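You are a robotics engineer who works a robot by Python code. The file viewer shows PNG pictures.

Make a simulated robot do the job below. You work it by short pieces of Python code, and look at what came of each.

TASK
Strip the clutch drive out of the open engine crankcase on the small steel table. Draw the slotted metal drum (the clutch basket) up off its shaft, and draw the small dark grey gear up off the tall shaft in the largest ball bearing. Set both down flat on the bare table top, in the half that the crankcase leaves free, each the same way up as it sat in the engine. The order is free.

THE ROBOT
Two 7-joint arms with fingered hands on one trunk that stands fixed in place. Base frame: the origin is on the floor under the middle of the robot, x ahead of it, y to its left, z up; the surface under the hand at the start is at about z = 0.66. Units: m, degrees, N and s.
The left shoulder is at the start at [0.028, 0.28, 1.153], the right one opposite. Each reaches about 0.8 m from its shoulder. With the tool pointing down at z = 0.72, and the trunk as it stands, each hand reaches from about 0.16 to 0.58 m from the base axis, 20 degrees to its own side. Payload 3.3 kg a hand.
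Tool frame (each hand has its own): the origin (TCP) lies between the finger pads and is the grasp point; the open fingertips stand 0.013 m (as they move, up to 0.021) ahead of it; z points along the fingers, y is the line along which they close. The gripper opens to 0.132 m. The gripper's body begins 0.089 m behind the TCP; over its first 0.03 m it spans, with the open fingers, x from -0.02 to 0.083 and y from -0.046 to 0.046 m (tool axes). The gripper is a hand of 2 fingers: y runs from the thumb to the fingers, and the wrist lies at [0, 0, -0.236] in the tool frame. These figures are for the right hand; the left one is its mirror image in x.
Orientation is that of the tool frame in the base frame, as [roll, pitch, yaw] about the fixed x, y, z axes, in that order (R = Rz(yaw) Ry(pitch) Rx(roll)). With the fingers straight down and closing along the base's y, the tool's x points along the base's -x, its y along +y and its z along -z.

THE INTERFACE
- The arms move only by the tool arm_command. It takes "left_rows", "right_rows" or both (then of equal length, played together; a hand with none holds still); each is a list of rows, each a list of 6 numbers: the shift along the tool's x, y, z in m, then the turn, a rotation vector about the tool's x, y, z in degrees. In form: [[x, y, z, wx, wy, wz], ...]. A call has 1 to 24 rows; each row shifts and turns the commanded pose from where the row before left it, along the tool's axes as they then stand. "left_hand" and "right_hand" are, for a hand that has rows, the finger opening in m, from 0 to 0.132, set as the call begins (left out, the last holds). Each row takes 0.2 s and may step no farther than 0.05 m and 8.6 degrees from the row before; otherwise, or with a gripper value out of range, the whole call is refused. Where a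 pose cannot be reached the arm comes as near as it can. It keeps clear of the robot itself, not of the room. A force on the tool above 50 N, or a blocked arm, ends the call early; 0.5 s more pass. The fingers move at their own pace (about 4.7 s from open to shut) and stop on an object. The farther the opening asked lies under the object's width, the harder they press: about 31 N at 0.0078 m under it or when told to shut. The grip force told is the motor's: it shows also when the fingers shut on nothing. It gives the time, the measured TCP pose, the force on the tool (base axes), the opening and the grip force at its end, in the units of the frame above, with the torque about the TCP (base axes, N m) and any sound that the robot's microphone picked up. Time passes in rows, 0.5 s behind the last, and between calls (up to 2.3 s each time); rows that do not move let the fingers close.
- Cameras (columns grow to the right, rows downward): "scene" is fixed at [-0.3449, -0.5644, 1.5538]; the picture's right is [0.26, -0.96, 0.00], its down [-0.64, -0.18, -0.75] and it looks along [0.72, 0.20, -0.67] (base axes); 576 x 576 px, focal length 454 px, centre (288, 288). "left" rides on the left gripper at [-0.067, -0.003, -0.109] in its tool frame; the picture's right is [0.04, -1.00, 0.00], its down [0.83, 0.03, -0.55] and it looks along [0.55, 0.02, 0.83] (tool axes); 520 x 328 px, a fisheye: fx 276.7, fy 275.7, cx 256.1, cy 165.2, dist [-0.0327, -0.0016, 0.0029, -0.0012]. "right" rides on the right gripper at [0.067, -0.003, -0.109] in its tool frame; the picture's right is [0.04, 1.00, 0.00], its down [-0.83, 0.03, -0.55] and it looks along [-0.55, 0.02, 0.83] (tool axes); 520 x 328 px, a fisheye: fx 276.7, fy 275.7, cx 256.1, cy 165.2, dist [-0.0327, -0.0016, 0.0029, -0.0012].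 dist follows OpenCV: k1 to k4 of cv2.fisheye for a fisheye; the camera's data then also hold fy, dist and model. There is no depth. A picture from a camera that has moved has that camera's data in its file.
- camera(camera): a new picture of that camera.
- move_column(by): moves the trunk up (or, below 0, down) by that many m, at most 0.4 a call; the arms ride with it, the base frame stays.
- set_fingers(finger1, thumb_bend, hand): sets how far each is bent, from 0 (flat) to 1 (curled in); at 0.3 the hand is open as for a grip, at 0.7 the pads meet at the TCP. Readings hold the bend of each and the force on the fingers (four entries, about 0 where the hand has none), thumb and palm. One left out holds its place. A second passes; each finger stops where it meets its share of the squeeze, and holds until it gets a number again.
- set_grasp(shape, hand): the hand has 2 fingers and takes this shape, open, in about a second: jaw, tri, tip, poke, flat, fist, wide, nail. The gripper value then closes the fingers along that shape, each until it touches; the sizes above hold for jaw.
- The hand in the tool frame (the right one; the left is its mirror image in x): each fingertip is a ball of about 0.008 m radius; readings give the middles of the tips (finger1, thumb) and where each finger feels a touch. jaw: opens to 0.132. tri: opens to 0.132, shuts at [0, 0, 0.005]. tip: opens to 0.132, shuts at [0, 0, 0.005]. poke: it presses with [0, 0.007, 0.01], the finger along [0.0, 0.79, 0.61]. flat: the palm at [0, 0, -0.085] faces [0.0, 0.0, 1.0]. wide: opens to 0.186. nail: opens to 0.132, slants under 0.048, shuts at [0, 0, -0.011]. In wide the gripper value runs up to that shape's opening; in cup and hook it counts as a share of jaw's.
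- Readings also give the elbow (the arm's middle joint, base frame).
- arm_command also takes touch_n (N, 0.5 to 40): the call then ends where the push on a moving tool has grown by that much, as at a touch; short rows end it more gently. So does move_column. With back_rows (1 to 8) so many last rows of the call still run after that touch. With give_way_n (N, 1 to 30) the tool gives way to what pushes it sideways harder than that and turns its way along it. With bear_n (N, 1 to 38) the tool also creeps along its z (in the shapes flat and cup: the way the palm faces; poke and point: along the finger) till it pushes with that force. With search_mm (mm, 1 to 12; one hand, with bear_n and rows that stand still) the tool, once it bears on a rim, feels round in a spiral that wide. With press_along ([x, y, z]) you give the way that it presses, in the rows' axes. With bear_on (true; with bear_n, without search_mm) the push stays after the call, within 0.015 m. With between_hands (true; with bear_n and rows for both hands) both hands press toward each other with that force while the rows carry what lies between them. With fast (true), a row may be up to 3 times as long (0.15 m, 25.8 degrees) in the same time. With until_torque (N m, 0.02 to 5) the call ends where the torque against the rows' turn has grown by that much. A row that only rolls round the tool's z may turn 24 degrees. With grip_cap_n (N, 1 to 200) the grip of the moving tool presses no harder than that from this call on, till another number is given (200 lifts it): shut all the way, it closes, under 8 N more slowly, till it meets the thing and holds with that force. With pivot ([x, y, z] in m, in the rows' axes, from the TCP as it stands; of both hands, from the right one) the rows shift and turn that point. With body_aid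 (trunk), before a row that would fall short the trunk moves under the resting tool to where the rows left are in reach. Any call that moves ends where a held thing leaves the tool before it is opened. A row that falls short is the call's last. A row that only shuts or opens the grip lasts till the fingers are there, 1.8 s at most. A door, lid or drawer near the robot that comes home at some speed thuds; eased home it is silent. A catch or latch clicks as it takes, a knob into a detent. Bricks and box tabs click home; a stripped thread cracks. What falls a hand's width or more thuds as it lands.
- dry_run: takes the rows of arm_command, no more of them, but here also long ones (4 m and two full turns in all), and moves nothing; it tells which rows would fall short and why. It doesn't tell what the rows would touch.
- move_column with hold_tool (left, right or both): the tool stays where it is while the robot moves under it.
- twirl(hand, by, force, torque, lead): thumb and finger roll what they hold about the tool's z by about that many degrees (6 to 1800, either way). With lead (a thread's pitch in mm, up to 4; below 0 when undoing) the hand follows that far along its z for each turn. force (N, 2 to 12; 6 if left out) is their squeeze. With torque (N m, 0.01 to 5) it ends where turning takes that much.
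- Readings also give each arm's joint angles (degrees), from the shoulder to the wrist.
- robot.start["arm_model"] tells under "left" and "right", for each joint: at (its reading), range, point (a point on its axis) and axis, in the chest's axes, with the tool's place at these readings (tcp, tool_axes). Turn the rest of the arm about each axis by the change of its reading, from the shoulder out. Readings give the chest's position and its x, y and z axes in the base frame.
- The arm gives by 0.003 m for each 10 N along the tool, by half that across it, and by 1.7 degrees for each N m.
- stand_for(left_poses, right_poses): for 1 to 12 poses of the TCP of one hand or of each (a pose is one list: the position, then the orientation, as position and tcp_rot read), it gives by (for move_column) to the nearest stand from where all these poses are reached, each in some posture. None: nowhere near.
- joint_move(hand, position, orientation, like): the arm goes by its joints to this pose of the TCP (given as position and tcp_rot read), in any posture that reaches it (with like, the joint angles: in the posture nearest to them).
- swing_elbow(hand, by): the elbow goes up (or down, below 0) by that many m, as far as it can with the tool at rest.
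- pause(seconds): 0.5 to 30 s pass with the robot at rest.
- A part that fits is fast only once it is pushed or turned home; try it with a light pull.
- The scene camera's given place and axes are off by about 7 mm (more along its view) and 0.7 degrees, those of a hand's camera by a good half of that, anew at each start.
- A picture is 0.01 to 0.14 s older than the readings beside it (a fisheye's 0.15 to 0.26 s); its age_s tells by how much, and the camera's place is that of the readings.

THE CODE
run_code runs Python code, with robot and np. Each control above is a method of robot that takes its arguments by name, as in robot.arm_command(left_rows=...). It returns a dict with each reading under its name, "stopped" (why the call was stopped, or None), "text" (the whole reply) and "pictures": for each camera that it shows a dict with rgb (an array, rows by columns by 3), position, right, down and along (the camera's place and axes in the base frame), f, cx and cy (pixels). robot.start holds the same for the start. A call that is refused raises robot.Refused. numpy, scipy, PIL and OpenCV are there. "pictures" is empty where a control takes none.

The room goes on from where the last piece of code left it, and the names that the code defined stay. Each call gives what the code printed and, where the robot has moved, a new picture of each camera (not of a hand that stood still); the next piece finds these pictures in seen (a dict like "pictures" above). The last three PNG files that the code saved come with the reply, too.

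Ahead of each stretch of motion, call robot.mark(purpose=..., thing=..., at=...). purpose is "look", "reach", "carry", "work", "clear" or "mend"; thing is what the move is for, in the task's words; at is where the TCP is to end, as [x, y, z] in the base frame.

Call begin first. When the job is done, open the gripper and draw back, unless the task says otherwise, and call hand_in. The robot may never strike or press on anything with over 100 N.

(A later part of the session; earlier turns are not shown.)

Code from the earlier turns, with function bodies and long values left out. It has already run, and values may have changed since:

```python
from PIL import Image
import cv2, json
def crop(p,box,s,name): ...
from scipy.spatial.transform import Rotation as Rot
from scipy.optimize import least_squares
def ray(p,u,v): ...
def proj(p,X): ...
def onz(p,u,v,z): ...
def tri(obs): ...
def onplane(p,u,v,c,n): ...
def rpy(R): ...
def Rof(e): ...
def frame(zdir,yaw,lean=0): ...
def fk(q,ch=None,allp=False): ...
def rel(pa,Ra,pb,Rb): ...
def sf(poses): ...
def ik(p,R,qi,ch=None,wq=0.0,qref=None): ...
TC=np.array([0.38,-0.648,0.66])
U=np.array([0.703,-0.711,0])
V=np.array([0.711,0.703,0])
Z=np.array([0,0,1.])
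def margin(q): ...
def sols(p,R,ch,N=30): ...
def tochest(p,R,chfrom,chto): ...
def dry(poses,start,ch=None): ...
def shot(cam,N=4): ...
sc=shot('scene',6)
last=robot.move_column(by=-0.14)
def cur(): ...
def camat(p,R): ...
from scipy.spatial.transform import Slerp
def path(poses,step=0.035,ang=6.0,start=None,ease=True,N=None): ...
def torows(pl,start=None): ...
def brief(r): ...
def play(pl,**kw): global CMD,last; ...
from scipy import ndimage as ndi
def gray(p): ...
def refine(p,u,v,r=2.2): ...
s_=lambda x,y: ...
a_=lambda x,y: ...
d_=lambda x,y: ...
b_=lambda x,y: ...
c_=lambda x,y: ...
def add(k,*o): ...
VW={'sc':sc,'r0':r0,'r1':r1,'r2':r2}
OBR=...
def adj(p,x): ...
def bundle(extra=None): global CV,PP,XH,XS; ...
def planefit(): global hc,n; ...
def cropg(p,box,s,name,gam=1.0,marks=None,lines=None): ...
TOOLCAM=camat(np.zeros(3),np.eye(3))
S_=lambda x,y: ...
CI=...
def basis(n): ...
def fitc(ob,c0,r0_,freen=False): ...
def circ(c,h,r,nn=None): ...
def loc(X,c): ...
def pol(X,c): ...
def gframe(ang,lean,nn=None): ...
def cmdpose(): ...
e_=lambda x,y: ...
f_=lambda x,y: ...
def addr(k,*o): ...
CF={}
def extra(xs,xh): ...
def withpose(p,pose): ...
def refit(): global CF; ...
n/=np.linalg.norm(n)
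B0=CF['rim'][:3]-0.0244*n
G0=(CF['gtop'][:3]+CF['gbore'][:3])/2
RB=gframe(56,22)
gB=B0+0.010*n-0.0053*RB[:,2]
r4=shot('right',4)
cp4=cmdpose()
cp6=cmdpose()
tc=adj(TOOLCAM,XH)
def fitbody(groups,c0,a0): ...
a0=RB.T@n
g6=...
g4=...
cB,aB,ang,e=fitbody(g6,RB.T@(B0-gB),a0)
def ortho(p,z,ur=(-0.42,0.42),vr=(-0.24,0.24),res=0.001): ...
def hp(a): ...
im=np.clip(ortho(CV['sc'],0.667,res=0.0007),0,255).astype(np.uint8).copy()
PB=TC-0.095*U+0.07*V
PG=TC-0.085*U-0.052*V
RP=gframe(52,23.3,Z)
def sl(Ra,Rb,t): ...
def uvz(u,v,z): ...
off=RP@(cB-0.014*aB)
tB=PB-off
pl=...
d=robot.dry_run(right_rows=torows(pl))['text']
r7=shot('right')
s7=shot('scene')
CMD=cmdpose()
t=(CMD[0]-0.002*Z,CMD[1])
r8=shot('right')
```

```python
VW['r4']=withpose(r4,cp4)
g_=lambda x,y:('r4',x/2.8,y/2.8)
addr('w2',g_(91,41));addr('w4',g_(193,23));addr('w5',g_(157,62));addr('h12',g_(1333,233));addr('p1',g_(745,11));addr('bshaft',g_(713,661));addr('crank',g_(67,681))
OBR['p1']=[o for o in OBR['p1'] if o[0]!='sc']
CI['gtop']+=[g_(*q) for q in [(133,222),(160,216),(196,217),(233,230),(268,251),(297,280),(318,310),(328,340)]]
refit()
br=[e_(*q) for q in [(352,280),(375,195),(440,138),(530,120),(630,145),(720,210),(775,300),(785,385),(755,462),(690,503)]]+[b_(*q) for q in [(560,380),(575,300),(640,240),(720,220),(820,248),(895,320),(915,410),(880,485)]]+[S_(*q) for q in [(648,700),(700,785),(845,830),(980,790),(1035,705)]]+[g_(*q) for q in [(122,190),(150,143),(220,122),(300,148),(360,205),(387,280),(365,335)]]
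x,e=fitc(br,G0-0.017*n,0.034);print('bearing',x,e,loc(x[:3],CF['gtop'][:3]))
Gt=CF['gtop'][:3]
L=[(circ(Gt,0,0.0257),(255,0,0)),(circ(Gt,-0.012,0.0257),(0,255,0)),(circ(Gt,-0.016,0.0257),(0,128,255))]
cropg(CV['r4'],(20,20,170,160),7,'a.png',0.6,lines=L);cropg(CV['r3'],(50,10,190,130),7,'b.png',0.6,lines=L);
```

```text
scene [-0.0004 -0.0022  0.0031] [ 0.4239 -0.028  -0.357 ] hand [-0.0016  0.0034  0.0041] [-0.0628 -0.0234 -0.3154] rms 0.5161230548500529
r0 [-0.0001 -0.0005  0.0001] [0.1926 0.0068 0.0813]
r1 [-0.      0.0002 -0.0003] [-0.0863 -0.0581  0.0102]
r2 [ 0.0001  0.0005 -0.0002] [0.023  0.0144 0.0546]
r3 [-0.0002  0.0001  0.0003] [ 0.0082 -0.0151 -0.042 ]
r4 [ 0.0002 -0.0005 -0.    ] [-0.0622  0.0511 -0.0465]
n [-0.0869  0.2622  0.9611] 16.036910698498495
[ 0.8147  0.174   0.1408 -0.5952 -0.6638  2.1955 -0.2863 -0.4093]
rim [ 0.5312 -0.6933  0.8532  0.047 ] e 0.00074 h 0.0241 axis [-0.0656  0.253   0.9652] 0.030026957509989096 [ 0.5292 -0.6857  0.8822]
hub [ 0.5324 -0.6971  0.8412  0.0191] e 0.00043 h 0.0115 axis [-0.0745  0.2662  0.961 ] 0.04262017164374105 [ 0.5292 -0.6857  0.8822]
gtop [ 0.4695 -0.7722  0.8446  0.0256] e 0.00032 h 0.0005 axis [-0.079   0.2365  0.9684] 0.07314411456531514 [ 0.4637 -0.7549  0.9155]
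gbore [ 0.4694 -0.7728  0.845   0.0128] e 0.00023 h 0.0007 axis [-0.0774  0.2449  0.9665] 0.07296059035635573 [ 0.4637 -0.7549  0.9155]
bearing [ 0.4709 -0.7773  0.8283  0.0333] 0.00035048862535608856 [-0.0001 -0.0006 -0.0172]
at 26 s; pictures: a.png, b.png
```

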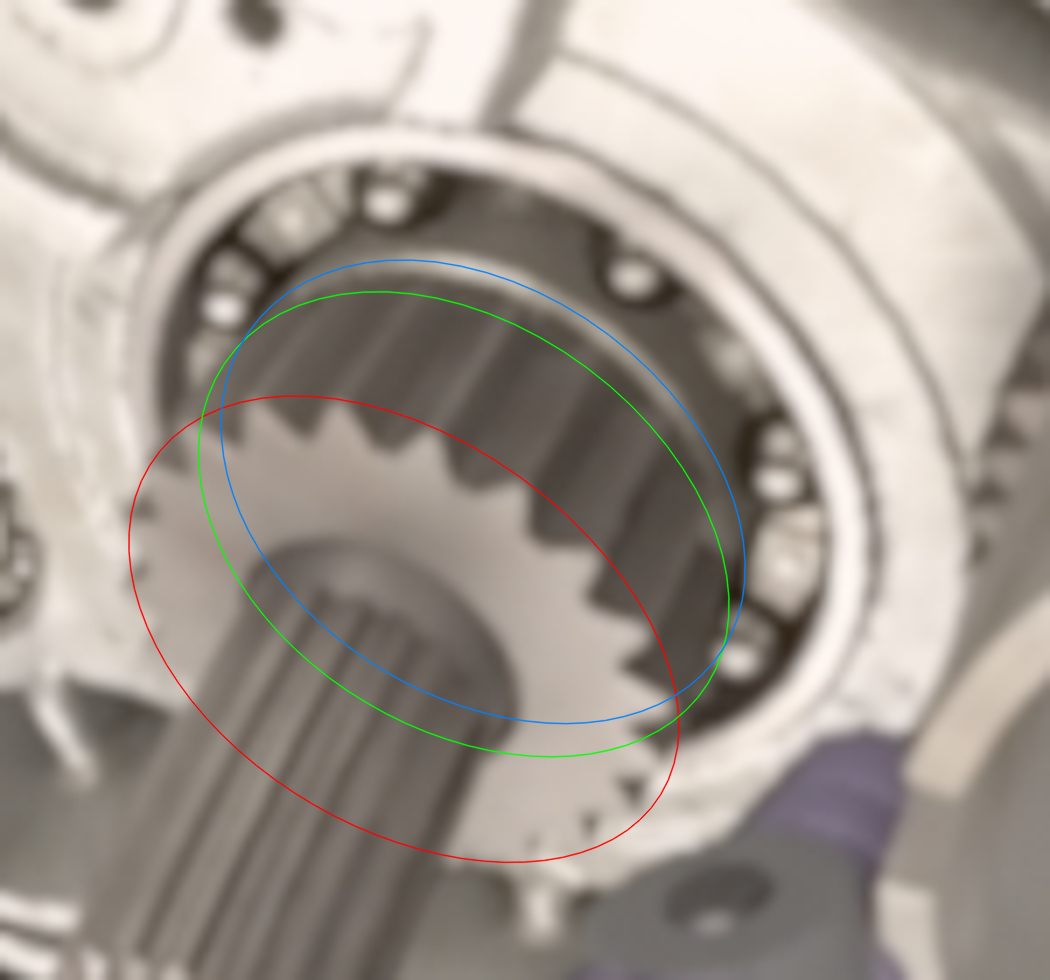

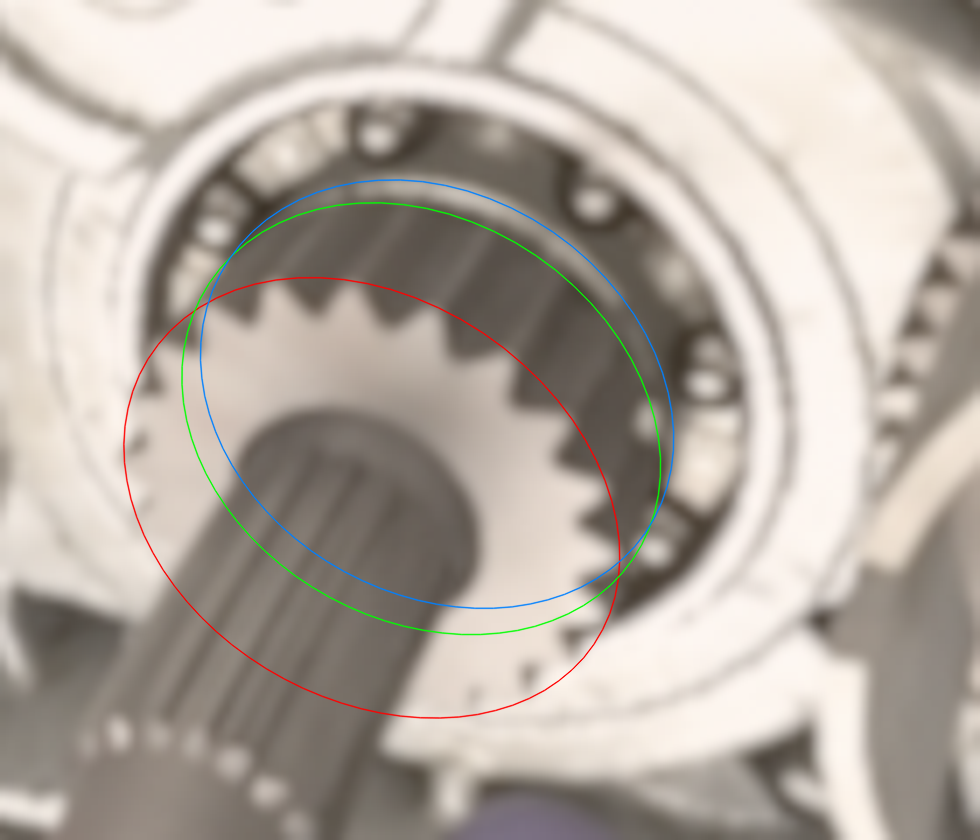

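```python
n=np.array([-0.084,0.256,0.963]);n/=np.linalg.norm(n);e1,e2=basis(n)
G0=(CF['gtop'][:3]+CF['gbore'][:3])/2
CMD=cmdpose()
RG=gframe(46,22);Fg=gframe(46,0);gG=G0-0.005*n-0.005*RG[:,2]
print('gear uv',(gG-TC)@U,(gG-TC)@V)
up=(CMD[0]+0.055*Z,CMD[1])
pl1=path([up],step=0.025)
pl2=path([(uvz(-0.06,0.04,0.86),sl(RP,RG,.4)),(gG+0.07*n+0.06*Fg[:,0],RG),(gG+0.026*n,RG)],step=0.028,ang=4,start=up)
print([p.round(3).tolist() for p,R in pl2])
d=robot.dry_run(right_rows=torows(pl1+pl2+[(gG,RG),(gG+0.11*n,RG)]))['text'];print(len(pl1),len(pl2),d)
if d.startswith('every'):
    robot.mark(purpose='clear',thing='clutch basket',at=up[0].tolist())
    play(pl1)
    robot.mark(purpose='reach',thing='small dark grey gear',at=gG.tolist())
    play(pl2,right_hand=0.070)
    r9=shot('right',6);s9=shot('scene');cp9=cmdpose();print(cp9[0],CMD[0])
    L=[(circ(G0,0,0.0257),(255,0,0)),(circ(G0,0,0.0128),(255,0,0)),(circ(G0,-0.0172,0.0333),(0,128,255))]
    cropg(adj(withpose(r9,cp9),XH),(130,20,390,260),4.5,'a.png',0.8,lines=L,marks=[(cp9[0]+np.array(last['right_fingertips'])@cp9[1].T,(255,0,0)),(np.array(list(PP.values())),(0,255,0))]);
```

```text
gear uv 0.14969901421895077 -0.02406854891991323
[[0.36, -0.529, 0.761], [0.36, -0.534, 0.781], [0.361, -0.541, 0.802], [0.362, -0.55, 0.824], [0.364, -0.561, 0.844], [0.366, -0.575, 0.858], [0.37, -0.593, 0.869], [0.377, -0.616, 0.878], [0.386, -0.644, 0.887], [0.398, -0.671, 0.893], [0.409, -0.696, 0.896], [0.421, -0.716, 0.897], [0.433, -0.733, 0.893], [0.445, -0.746, 0.885], [0.457, -0.757, 0.876], [0.466, -0.765, 0.869]]
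3 16 every row is in reach
right fingertips at the last pose, as now bent (base frame): [[0.507, -0.698, 0.937], [0.415, -0.793, 0.954]]
t 27.6 stopped None
   position [0.3602, -0.5258, 0.7444]
   tcp_rot [-179.7, 23.4, 142.3]
   contact_force [0.5, 0.2, -0.8]
   torque [-0.04, -0.02, -0.01]
   finger_gap 0.1174
   finger_force 0.1
   finger forces [0.1, 0.1, 0.0, 0.0, 0.0, 0.0]
   fingertips [[0.0, 0.066, 0.0054], [0.0, -0.0667, 0.005]]
   joint angles [-12.8, 114.0, 3.8, 123.9, -59.1, -13.5, 78.6]
   chest [0.0276, -0.0023, 1.0129]
  > right_bend: [0.35, 0.35]
  > right joints allow a turn about the tool's z of: [90.0, -250.0]
   err [ 0.0008  0.0008 -0.0013] [ 0.1825 -0.1143 -0.2751]
t 31.3 stopped None
   position [0.4657, -0.7649, 0.8682]
   tcp_rot [-170.8, 35.2, 141.3]
   contact_force [-0.4, -0.4, -0.1]
   torque [0.04, -0.02, 0.01]
   finger_gap 0.0699
   finger_force 0.2
   finger forces [0.0, 0.0, 0.0, 0.0, 0.0, 0.0]
   fingertips [[-0.0006, 0.0424, 0.0049], [0.0001, -0.0442, 0.0048]]
   joint angles [-33.7, 127.6, 7.6, 57.4, -46.6, 14.8, 45.8]
   chest [0.0282, -0.0027, 1.0129]
  > right_bend: [0.49, 0.49]
  > right joints allow a turn about the tool's z of: [150.0, -260.0]
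   err [-0.0003 -0.0002 -0.0008] [-0.0292  0.238  -0.2617]
[ 0.4662 -0.7644  0.8686] [ 0.466  -0.7647  0.869 ]
at 31 s; pictures: scene, right, a.png
```

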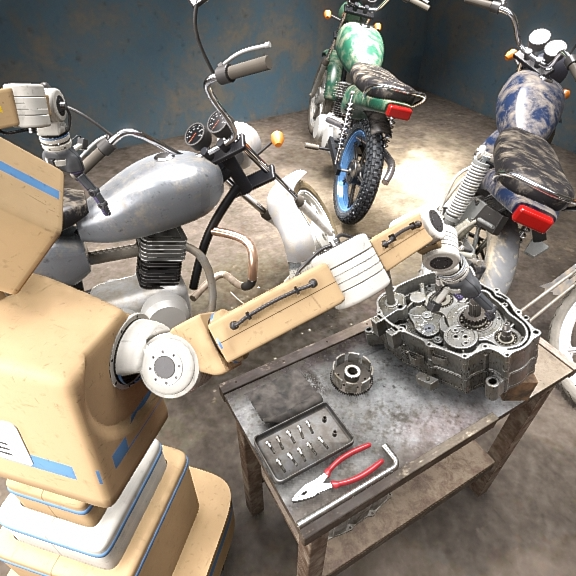

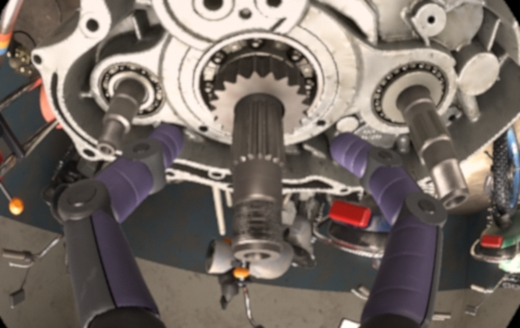

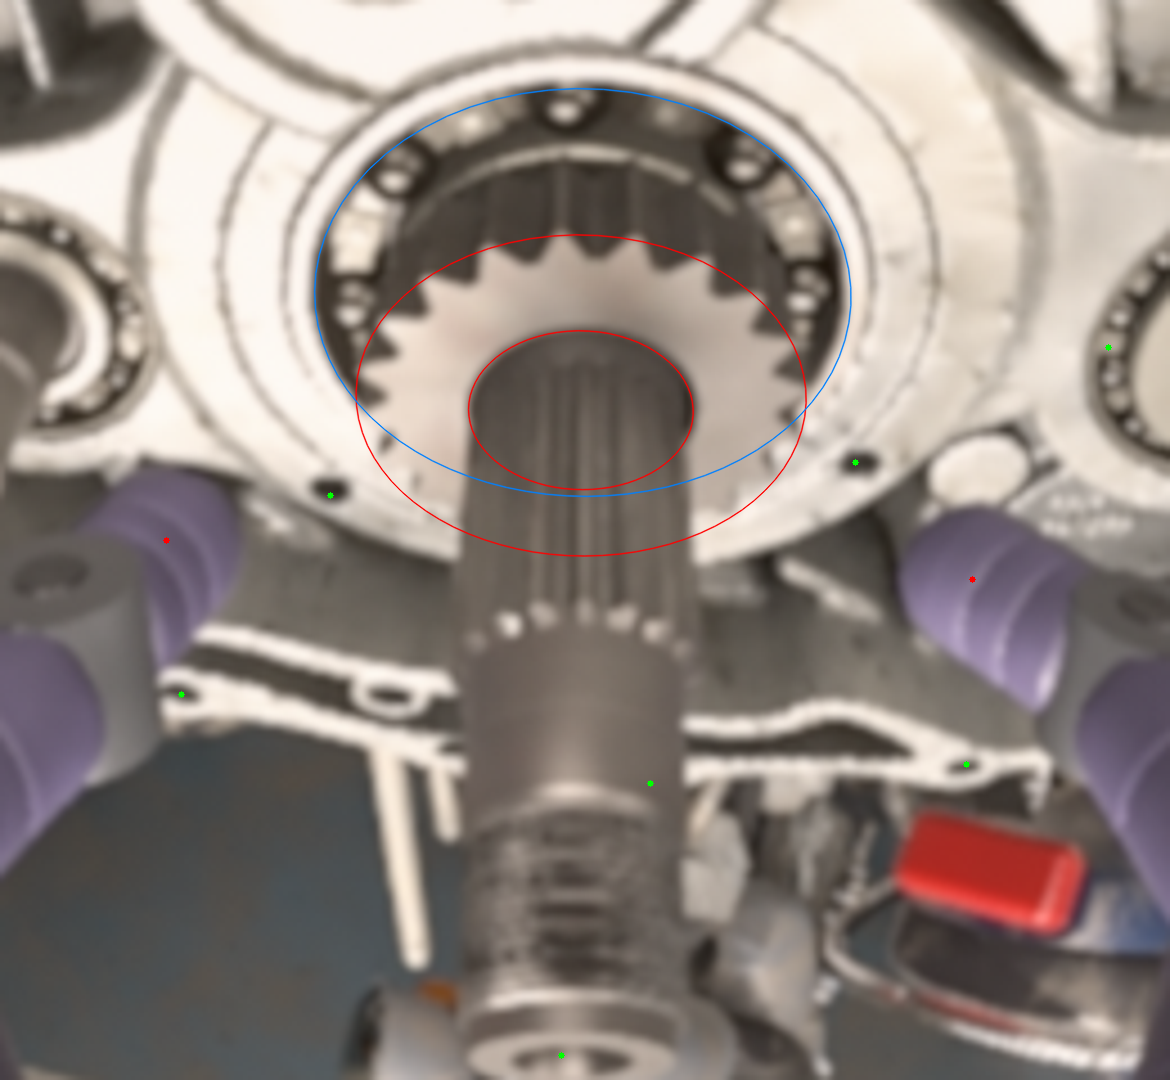

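```python
CMD=cp9
gG=G0-0.005*n-0.005*RG[:,2]+0.001*RG[:,1]
robot.mark(purpose='reach',thing='small dark grey gear',at=gG.tolist())
play(path([(gG,RG)],step=0.007),touch_n=6)
if not last['stopped']:
    play([CMD]*2,right_hand=0.028)
r10=shot('right',4);cp10=cmdpose();print(cp10[0],CMD[0])
L=[(circ(G0,0,0.0257),(255,0,0)),(circ(G0,0,0.0128),(255,0,0)),(circ(G0,-0.0172,0.0333),(0,128,255))]
cropg(adj(withpose(r10,cp10),XH),(130,50,390,250),4.5,'a.png',0.8,lines=L,marks=[(cp10[0]+np.array(last['right_fingertips'])@cp10[1].T,(255,0,0))]);
```

```text
t 32.8 stopped None
   position [0.4685, -0.7698, 0.8437]
   tcp_rot [-170.8, 35.3, 141.3]
   contact_force [0.2, -0.6, -0.4]
   torque [0.0, -0.01, -0.02]
   finger_gap 0.0699
   finger_force 0.1
   finger forces [0.0, 0.0, 0.0, 0.0, 0.0, 0.1]
   fingertips [[-0.0006, 0.0424, 0.0049], [0.0001, -0.0442, 0.0048]]
   joint angles [-38.1, 126.3, 8.6, 56.2, -43.3, 13.8, 46.7]
   chest [0.0282, -0.0027, 1.0129]
  > right_bend: [0.49, 0.49]
  > right joints allow a turn about the tool's z of: [150.0, -260.0]
   err [-0.0003  0.0009 -0.0002] [-0.0294  0.1393 -0.2457]
t 34.2 stopped None
   position [0.469, -0.7719, 0.8419]
   tcp_rot [-170.8, 35.3, 141.3]
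   contact_force [-0.6, -2.5, 0.1]
   torque [0.01, -0.02, 0.0]
   finger_gap 0.0438
   finger_force 31.1
   finger forces [27.5, 0.0, 0.0, 0.1, 29.3, 0.0]
   fingertips [[-0.0002, 0.0298, 0.0053], [-0.0004, -0.0293, 0.0037]]
   joint angles [-38.1, 126.3, 8.6, 56.2, -43.3, 13.8, 46.7]
   chest [0.0276, -0.003, 1.0131]
  > right_mean force: [-0.1, -1.1, -0.08]
  > right_bend: [0.58, 0.56]
  > right_touch: [[0.0, 0.0242, 0.0054], [0.0003, -0.0251, 0.0038]]
  > right joints allow a turn about the tool's z of: [150.0, -260.0]
   err [ 0.0002 -0.0012 -0.002 ] [-0.0294  0.1393 -0.2457]
[ 0.4683 -0.771   0.8441] [ 0.4688 -0.7707  0.8439]
at 34 s; pictures: scene, right, a.png
```

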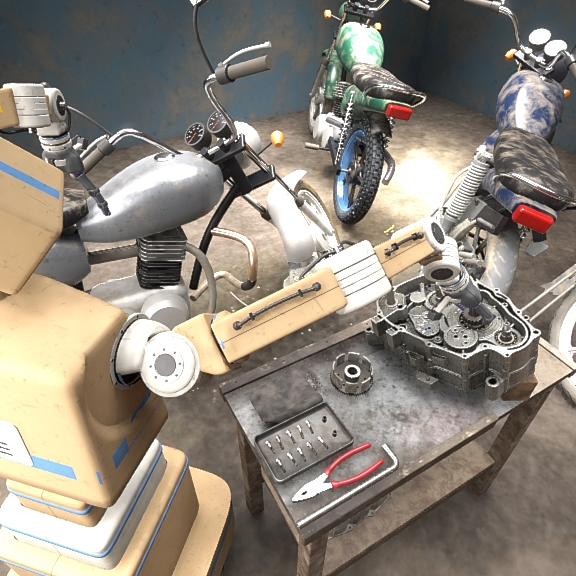

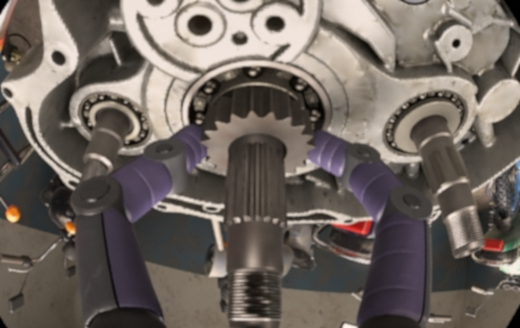

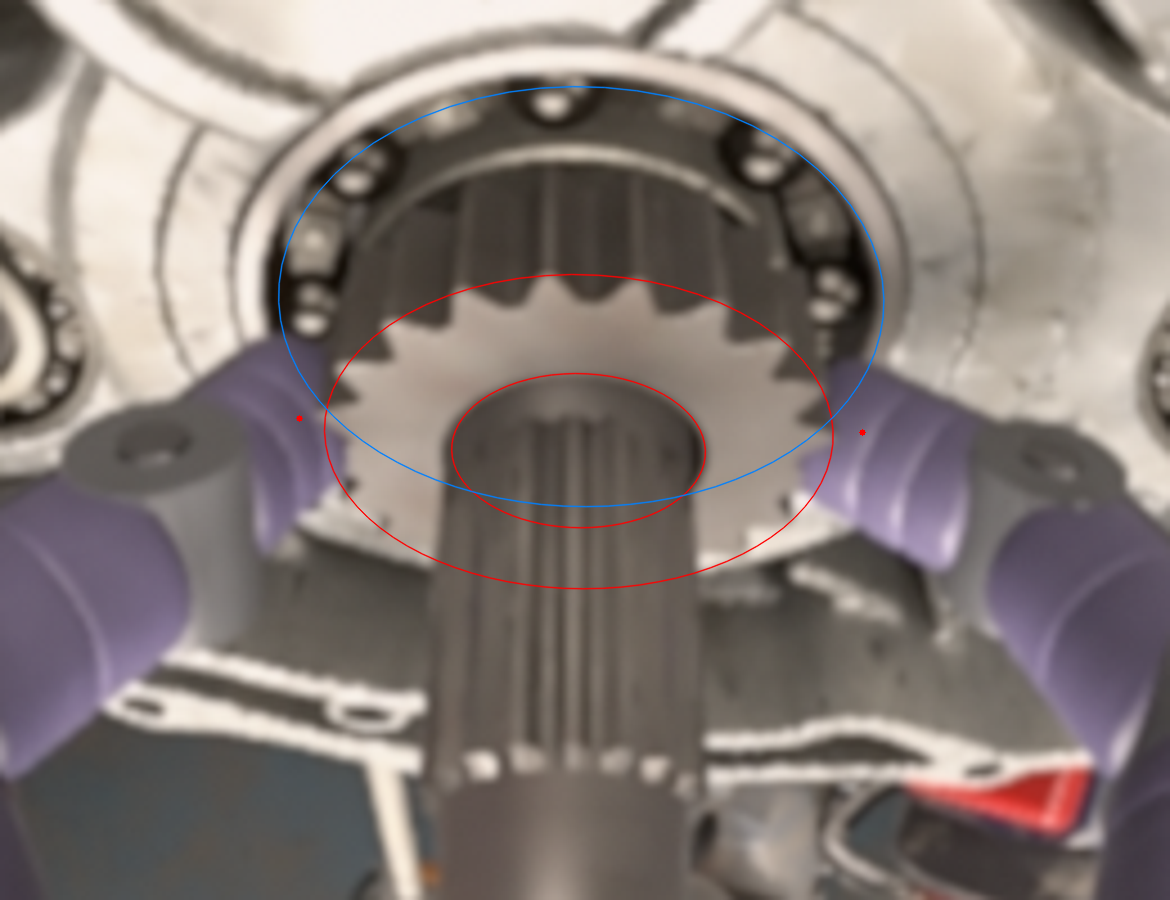

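```python
CMD=cp10;g0=CMD[0].copy();RGc=CMD[1].copy()
robot.mark(purpose='work',thing='small dark grey gear',at=(g0+0.108*n).tolist())
play(path([(g0+0.035*n-0.0004*RG[:,1],RGc)],step=0.005,ease=False),touch_n=15)
r11=shot('right',4);cp11=cmdpose();print(cp11[0],CMD[0])
dh=(cp11[0]-g0)@n
L=[(circ(G0,dh,0.0257),(255,0,0)),(circ(G0,dh,0.0128),(255,0,0)),(circ(G0,-0.0172,0.0333),(0,128,255))]
cropg(adj(withpose(r11,cp11),XH),(130,0,390,250),4.5,'a.png',0.8,lines=L,marks=[(PP['crank'][None],(255,0,0))]);
```

```text
t 36.3 stopped None
   position [0.4663, -0.7623, 0.8774]
   tcp_rot [-170.9, 35.3, 141.3]
   contact_force [-0.2, 0.0, -2.1]
   torque [-0.01, 0.01, 0.01]
   finger_gap 0.0439
   finger_force 31.4
   finger forces [29.3, 0.1, 0.1, 0.0, 29.0, 0.1]
   fingertips [[-0.0002, 0.0298, 0.0053], [-0.0004, -0.0293, 0.0037]]
   joint angles [-32.3, 128.2, 7.3, 57.6, -47.6, 15.3, 45.4]
   chest [0.0277, -0.0025, 1.0131]
  > right_bend: [0.58, 0.56]
  > right_touch: [[0.0003, 0.025, 0.0043], [0.0002, -0.025, 0.004]]
  > right joints allow a turn about the tool's z of: [150.0, -250.0]
   err [ 0.0012 -0.     -0.0005] [-0.1399  0.1413 -0.2624]
[ 0.4646 -0.7622  0.8781] [ 0.4651 -0.7623  0.8779]
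at 36 s; pictures: scene, right, a.png
```

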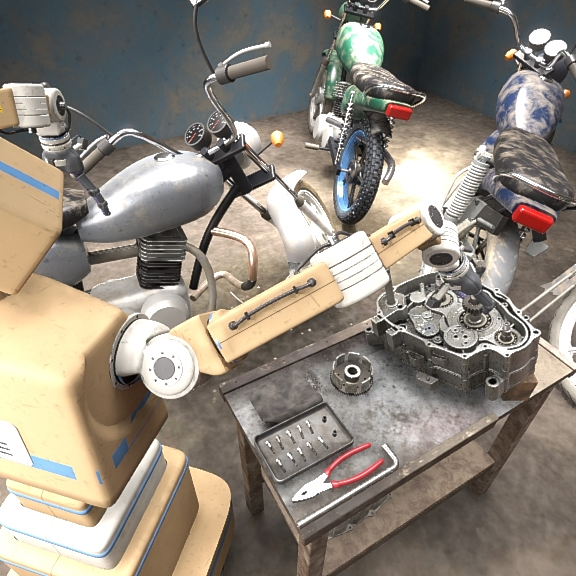

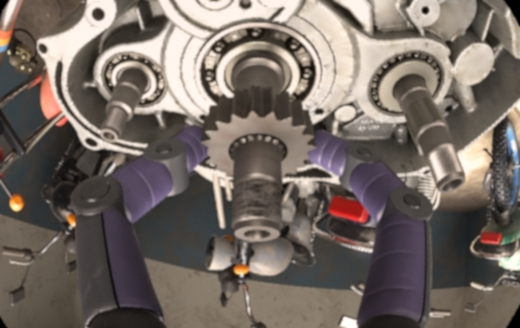

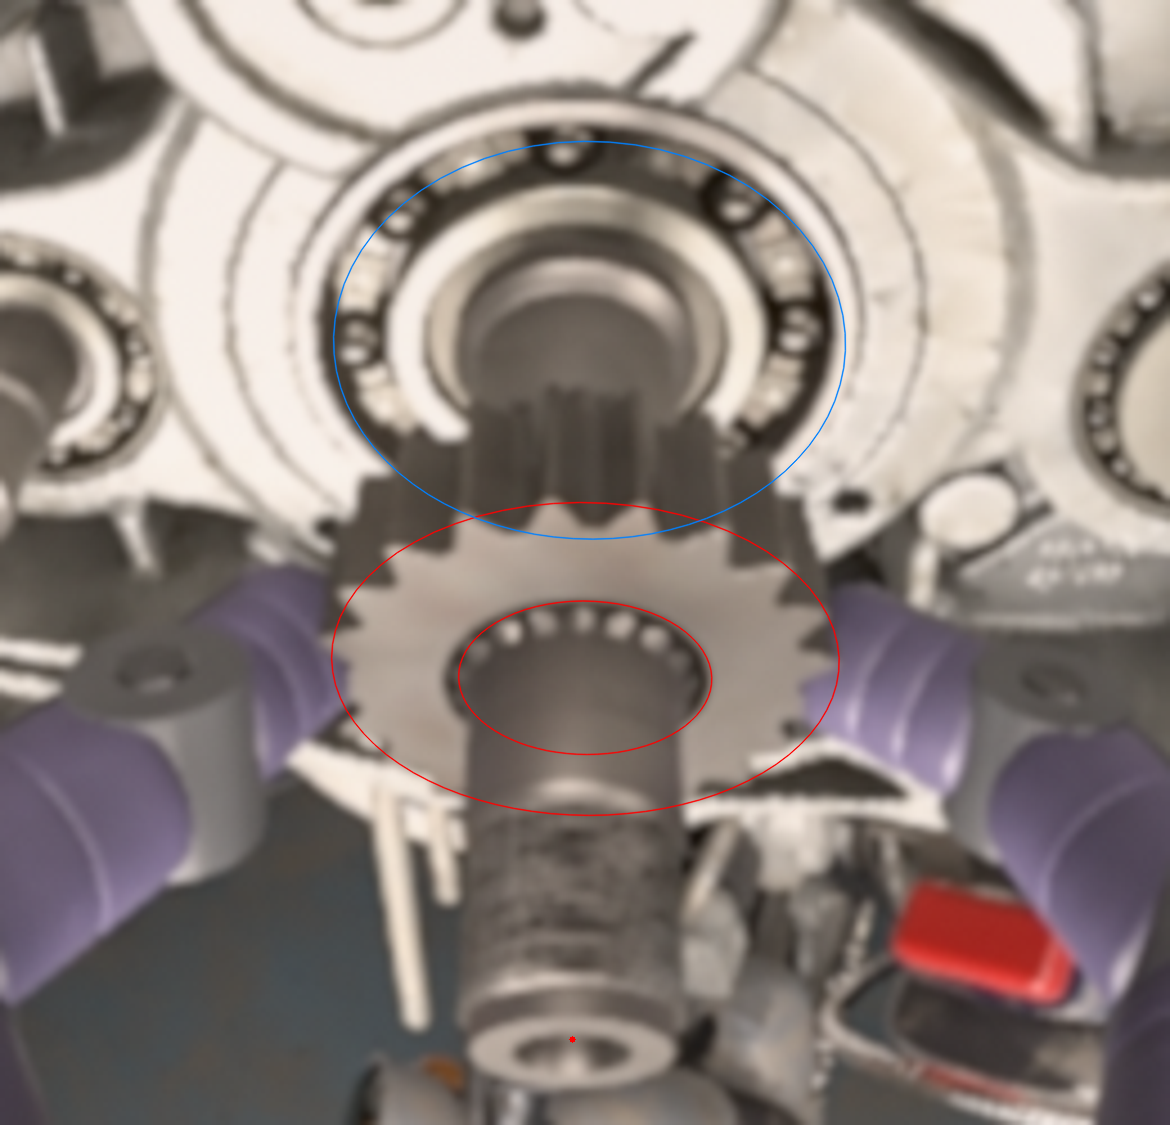

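```python
CMD=cp11
play(path([(g0+0.108*n-0.0004*RG[:,1],RGc)],step=0.005,ease=False),touch_n=12)
r12=shot('right',4);s12=shot('scene');cp12=cmdpose();print(cp12[0],CMD[0])
dh=(cp12[0]-g0)@n
L=[(circ(G0,dh,0.0257),(255,0,0)),(circ(G0,dh,0.0128),(255,0,0)),(circ(G0,dh-0.014,0.0257),(0,128,255))]
cropg(adj(withpose(r12,cp12),XH),(130,0,390,250),4.5,'a.png',0.8,lines=L,marks=[(PP['crank'][None],(255,0,0))]);
cropg(adj(s12,XS),(290,220,550,480),4,'b.png',0.8,lines=[(circ(PG,0,0.026,Z),(255,0,0)),(circ(PB,0,0.052,Z),(0,255,0))]);
```

```text
t 39.7 stopped None
   position [0.459, -0.7428, 0.948]
   tcp_rot [-170.9, 35.3, 141.3]
   contact_force [0.5, -0.5, -1.1]
   torque [-0.01, -0.03, 0.0]
   finger_gap 0.0439
   finger_force 30.9
   finger forces [29.3, 0.1, 0.1, 0.0, 29.0, 0.1]
   fingertips [[-0.0002, 0.0298, 0.0053], [-0.0004, -0.0293, 0.0037]]
   joint angles [-24.0, 133.7, 5.5, 57.5, -55.4, 20.4, 43.2]
   chest [0.0271, -0.0025, 1.0143]
  > right_bend: [0.58, 0.56]
  > right_touch: [[-0.0001, 0.0251, 0.0043], [-0.0003, -0.0253, 0.0046]]
  > right joints allow a turn about the tool's z of: [150.0, -240.0]
   err [ 0.0001  0.0008 -0.0002] [-0.1399  0.1413 -0.2624]
[ 0.4582 -0.7436  0.948 ] [ 0.4589 -0.7436  0.9482]
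at 40 s; pictures: scene, right, a.png, b.png
```

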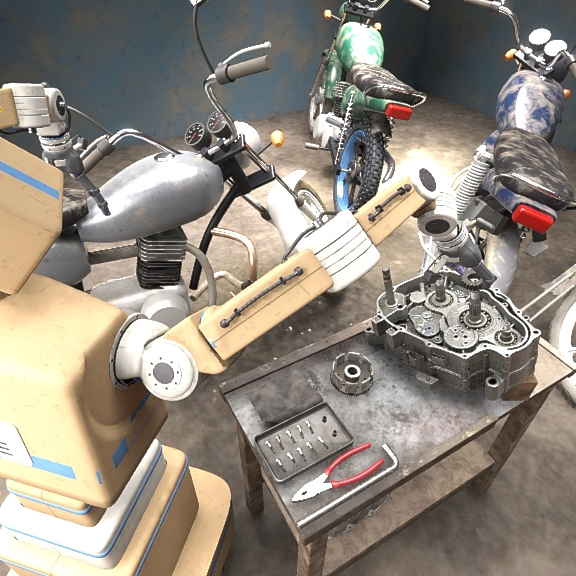

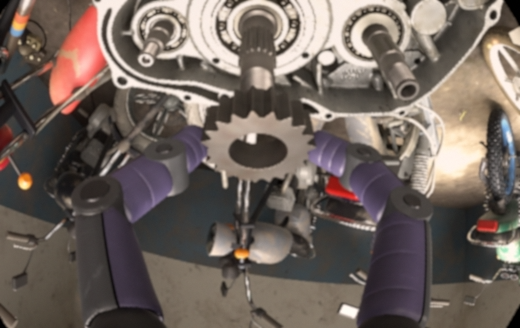

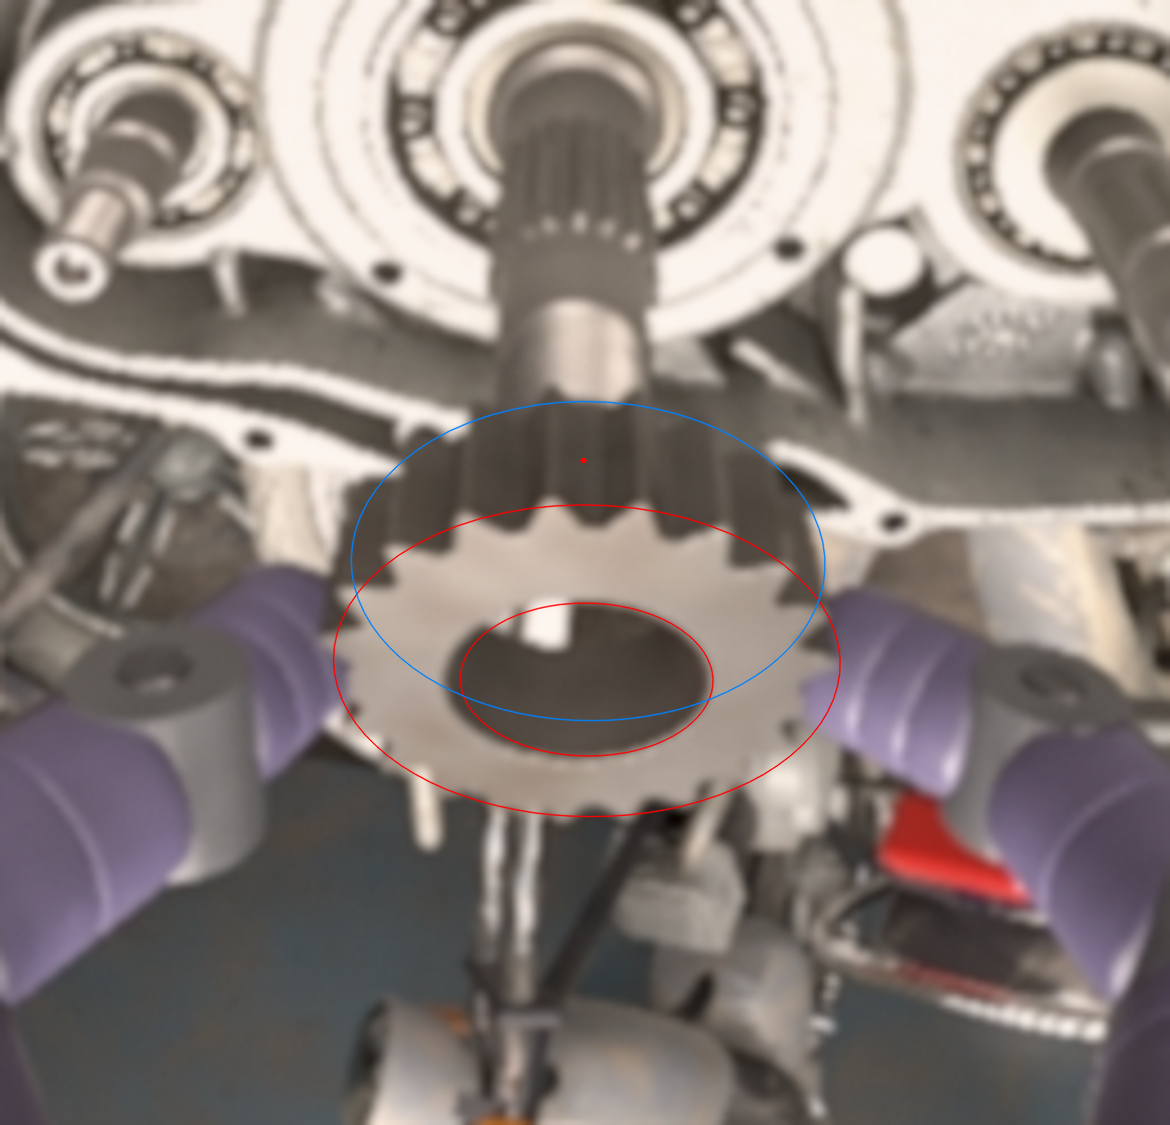

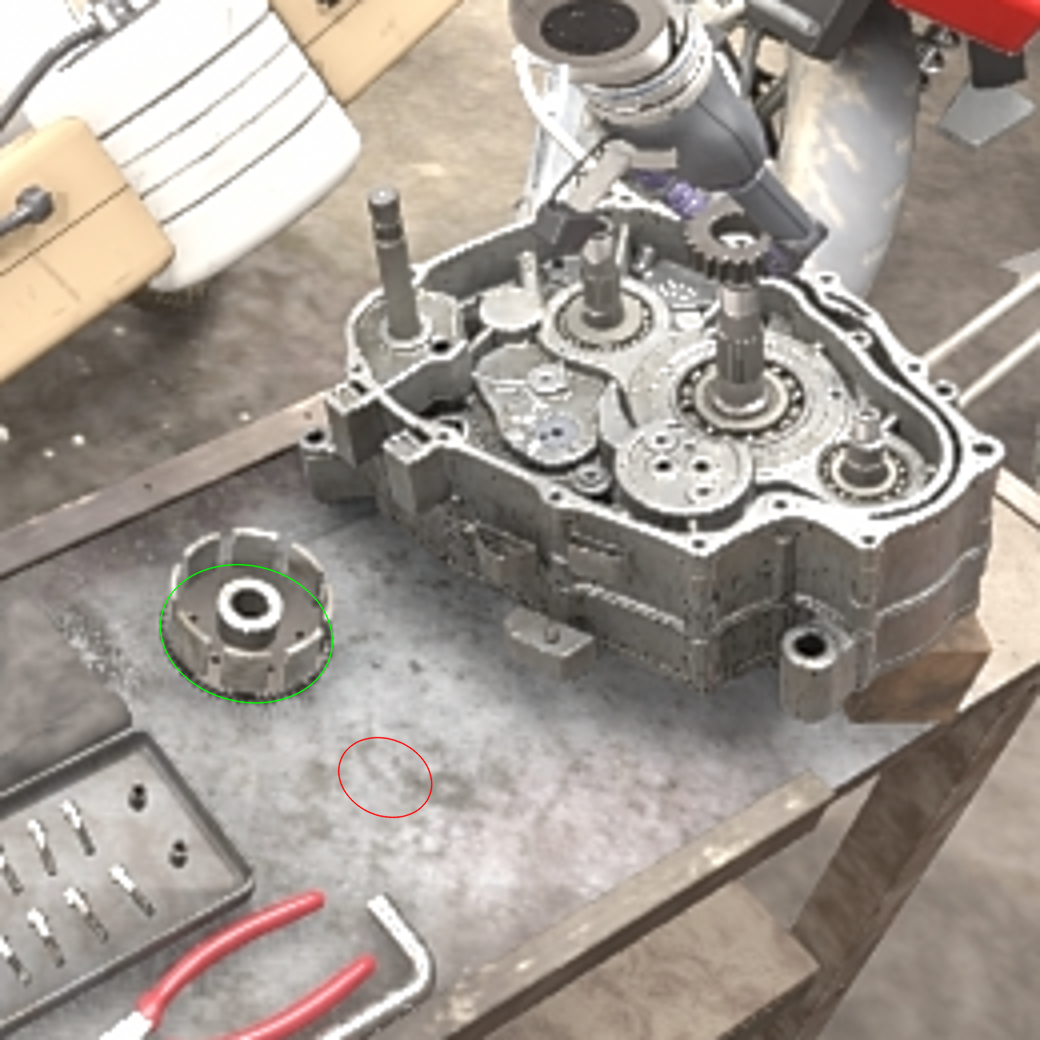

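```python
CMD=cp12
PG=TC-0.085*U-0.06*V
RPG=gframe(45,22,Z);tG=PG+0.015*Z-0.002*U
pl=path([(uvz(0.04,-0.025,0.935),sl(RGc,RPG,.5)),(uvz(-0.055,-0.052,0.86),RPG),(tG+0.09*Z,RPG),(tG+0.011*Z,RPG)],step=0.028,ang=4)
d=robot.dry_run(right_rows=torows(pl))['text'];print(len(pl),d)
if d.startswith('every'):
    robot.mark(purpose='carry',thing='small dark grey gear',at=tG.tolist())
    play(pl)
    if not last['stopped']:
        play(path([(tG-0.004*Z,RPG)],step=0.0016,ease=False),touch_n=3)
r13=shot('right');s13=shot('scene');cp13=cmdpose();print(cp13[0])
cropg(r13,(130,30,390,250),4.5,'a.png',0.8);cropg(s13,(290,320,450,470),6,'b.png',0.8);
```

```text
18 every row is in reach
right fingertips at the last pose, as now bent (base frame): [[0.299, -0.609, 0.682], [0.257, -0.65, 0.682]]
t 43.7 stopped None
   position [0.2776, -0.6279, 0.6862]
   tcp_rot [-179.9, 21.8, 134.7]
   contact_force [0.2, 0.6, -1.6]
   torque [0.03, -0.01, 0.0]
   finger_gap 0.0439
   finger_force 31.2
   finger forces [29.1, 0.0, 0.0, 0.0, 29.2, 0.0]
   fingertips [[-0.0002, 0.0298, 0.0053], [-0.0004, -0.0293, 0.0037]]
   joint angles [34.5, 108.3, -57.1, 114.2, -46.6, -14.7, 56.6]
   chest [0.0252, -0.0027, 1.0129]
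  > right_bend: [0.58, 0.56]
  > right_touch: [[0.0003, 0.0238, 0.0046], [0.0002, -0.0258, 0.0042]]
  > right joints allow a turn about the tool's z of: [120.0, -240.0]
   err [0.0014 0.0004 0.0002] [0.2119 0.2002 0.2782]
t 46.2 stopped stopped in row 10 (right hand): the force on the tool changed by as much as was asked; the commanded pose now lies on the row's line, as far along as the tool got
   position [0.2777, -0.6273, 0.6746]
   tcp_rot [-180.0, 21.8, 134.7]
   contact_force [-0.1, 0.1, -0.7]
   torque [0.04, -0.06, -0.04]
   finger_gap 0.0439
   finger_force 30.6
   finger forces [29.6, 0.0, 0.1, 0.1, 29.1, 0.0]
   fingertips [[-0.0002, 0.0298, 0.0053], [-0.0004, -0.0293, 0.0037]]
   joint angles [33.8, 107.1, -58.6, 113.6, -44.7, -15.9, 56.1]
   chest [0.0251, -0.0023, 1.0129]
  > right_bend: [0.58, 0.56]
  > right_touch: [[0.0004, 0.0248, 0.0054], [-0.0005, -0.0247, 0.0038]]
  > right joints allow a turn about the tool's z of: [120.0, -240.0]
  > stopped in row 10 (right hand): the force on the tool changed by as much as was asked; the commanded pose now lies on the row's line, as far along as the tool got
   err [0.0015 0.001  0.0036] [0.1119 0.2    0.2784]
[ 0.2763 -0.6278  0.6747]
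at 46 s; pictures: scene, right, a.png, b.png
```

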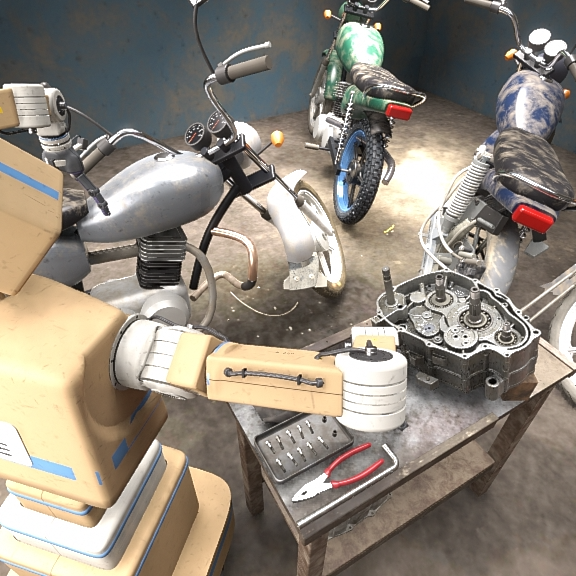

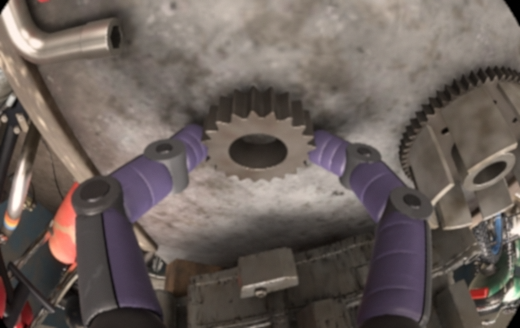

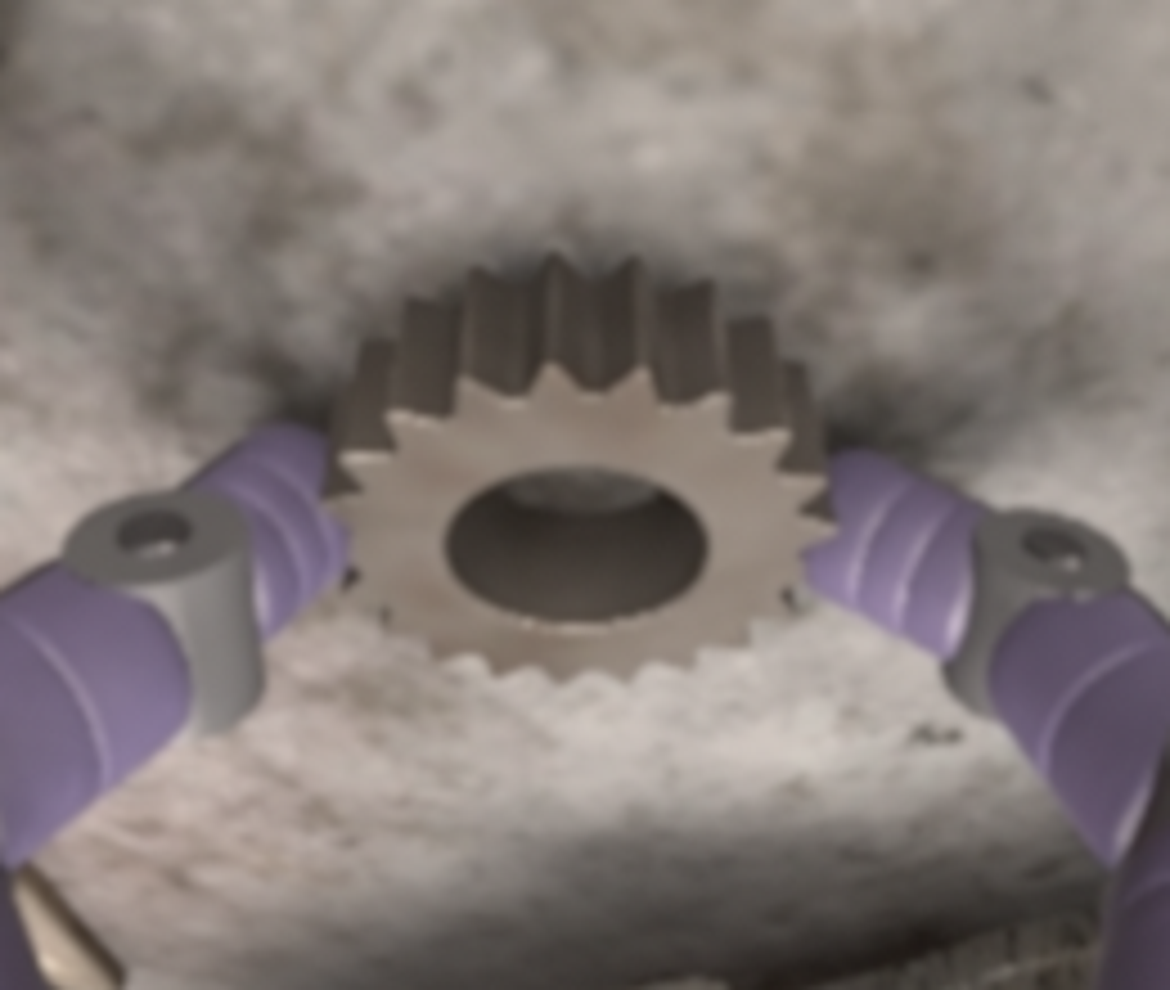

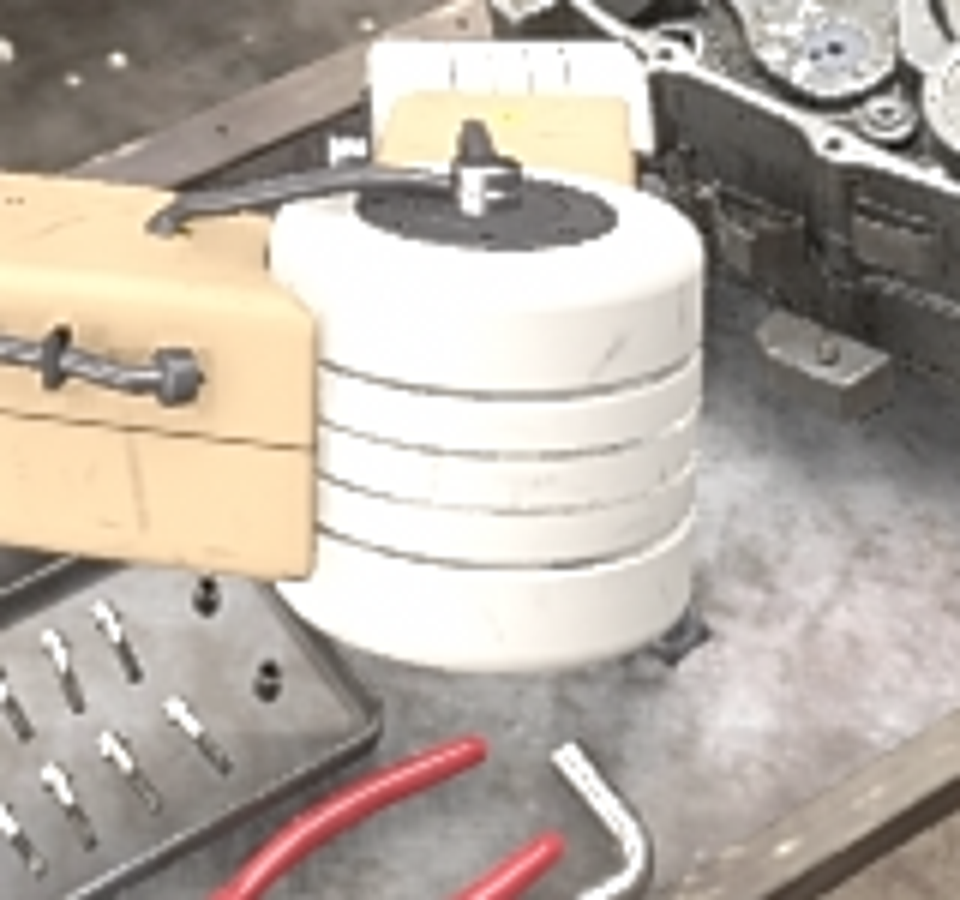

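```python
CMD=cp13
END=np.array([0.31,-0.52,0.92]);REND=gframe(55,15,Z)
up=(CMD[0]+0.07*Z,CMD[1])
pl1=path([up],step=0.025);pl2=path([(END,REND)],step=0.035,start=up)
d=robot.dry_run(right_rows=torows(pl1+pl2))['text'];print(d)
robot.mark(purpose='clear',thing='small dark grey gear',at=END.tolist())
play([CMD],right_hand=0.068)
if last['right_finger_gap']>0.06 and d.startswith('every'):
    play(pl1)
    play(pl2,right_hand=0.11)
s14=shot('scene',6);r14=shot('right')
cs=adj(s14,XS)
cropg(cs,(310,335,430,445),9,'a.png',0.8,lines=[(circ(PG,0.0155,0.0257,Z),(255,0,0)),(circ(PB,0.041,0.0485,Z),(0,255,0))]);
Image.fromarray(np.hstack([cropg(sc,(210,250,576,550),2,None),cropg(s14,(210,250,576,550),2,None)])).save('b.png')
for k in ['lug1','lug2','h1','h3','crank']:
    u,v=[o for o in OBR[k] if o[0]=='sc'][0][1:];print(k,np.array(refine(s14,u,v))-[u,v])
```

```text
every row is in reach
right fingertips at the last pose, as now bent (base frame): [[0.328, -0.497, 0.915], [0.294, -0.545, 0.916]]
t 47.6 stopped None
   position [0.2776, -0.6275, 0.6745]
   tcp_rot [-179.9, 21.8, 134.8]
   contact_force [0.6, 0.1, 0.2]
   torque [-0.02, -0.01, 0.02]
   finger_gap 0.0685
   finger_force 0.0
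   finger forces [0.0, 0.1, 0.0, 0.0, 0.0, 0.1]
   fingertips [[-0.0001, 0.0434, 0.0047], [0.0001, -0.0422, 0.0036]]
   joint angles [33.8, 107.0, -58.5, 113.6, -44.8, -16.0, 56.1]
   chest [0.025, -0.0024, 1.0129]
  > right_mean force: [0.13, 0.19, 0.48]
  > right_bend: [0.49, 0.49]
  > right joints allow a turn about the tool's z of: [120.0, -240.0]
   err [ 0.0013  0.0003 -0.0002] [0.1876 0.2113 0.1687]
t 48.9 stopped None
   position [0.2773, -0.6275, 0.7456]
   tcp_rot [-179.9, 21.9, 134.8]
   contact_force [0.7, -0.3, -0.3]
   torque [-0.04, -0.01, 0.0]
   finger_gap 0.0683
   finger_force 0.0
   finger forces [0.1, 0.0, 0.0, 0.0, 0.0, 0.0]
   fingertips [[-0.0001, 0.0434, 0.0047], [0.0001, -0.0422, 0.0036]]
   joint angles [36.5, 114.4, -48.6, 117.5, -55.2, -7.8, 59.7]
   chest [0.025, -0.0023, 1.0129]
  > right_bend: [0.49, 0.49]
  > right joints allow a turn about the tool's z of: [110.0, -240.0]
   err [0.001  0.0003 0.0009] [0.1878 0.1113 0.1687]
t 50.9 stopped None
   position [0.3106, -0.5191, 0.921]
   tcp_rot [-179.9, 14.8, 145.1]
   contact_force [0.5, -0.2, -0.5]
   torque [0.01, -0.04, -0.02]
   finger_gap 0.1078
   finger_force 0.1
   finger forces [0.1, 0.1, 0.0, 0.0, 0.0, 0.0]
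   fingertips [[-0.0002, 0.0631, 0.0053], [-0.0003, -0.063, 0.0053]]
   joint angles [17.4, 132.6, 0.3, 117.5, -71.6, 29.2, 67.0]
   chest [0.0269, -0.0011, 1.0129]
  > right_bend: [0.37, 0.38]
  > right joints allow a turn about the tool's z of: [100.0, -240.0]
   err [0.0006 0.0009 0.001 ] [ 0.0743  0.1999 -0.0968]
lug1 [0. 0.]
lug2 [ 0.0836 -0.0075]
h1 [-0.1468  0.3485]
h3 [0. 0.]
crank [0.1217 0.374 ]
at 51 s; pictures: scene, right, a.png, b.png
```

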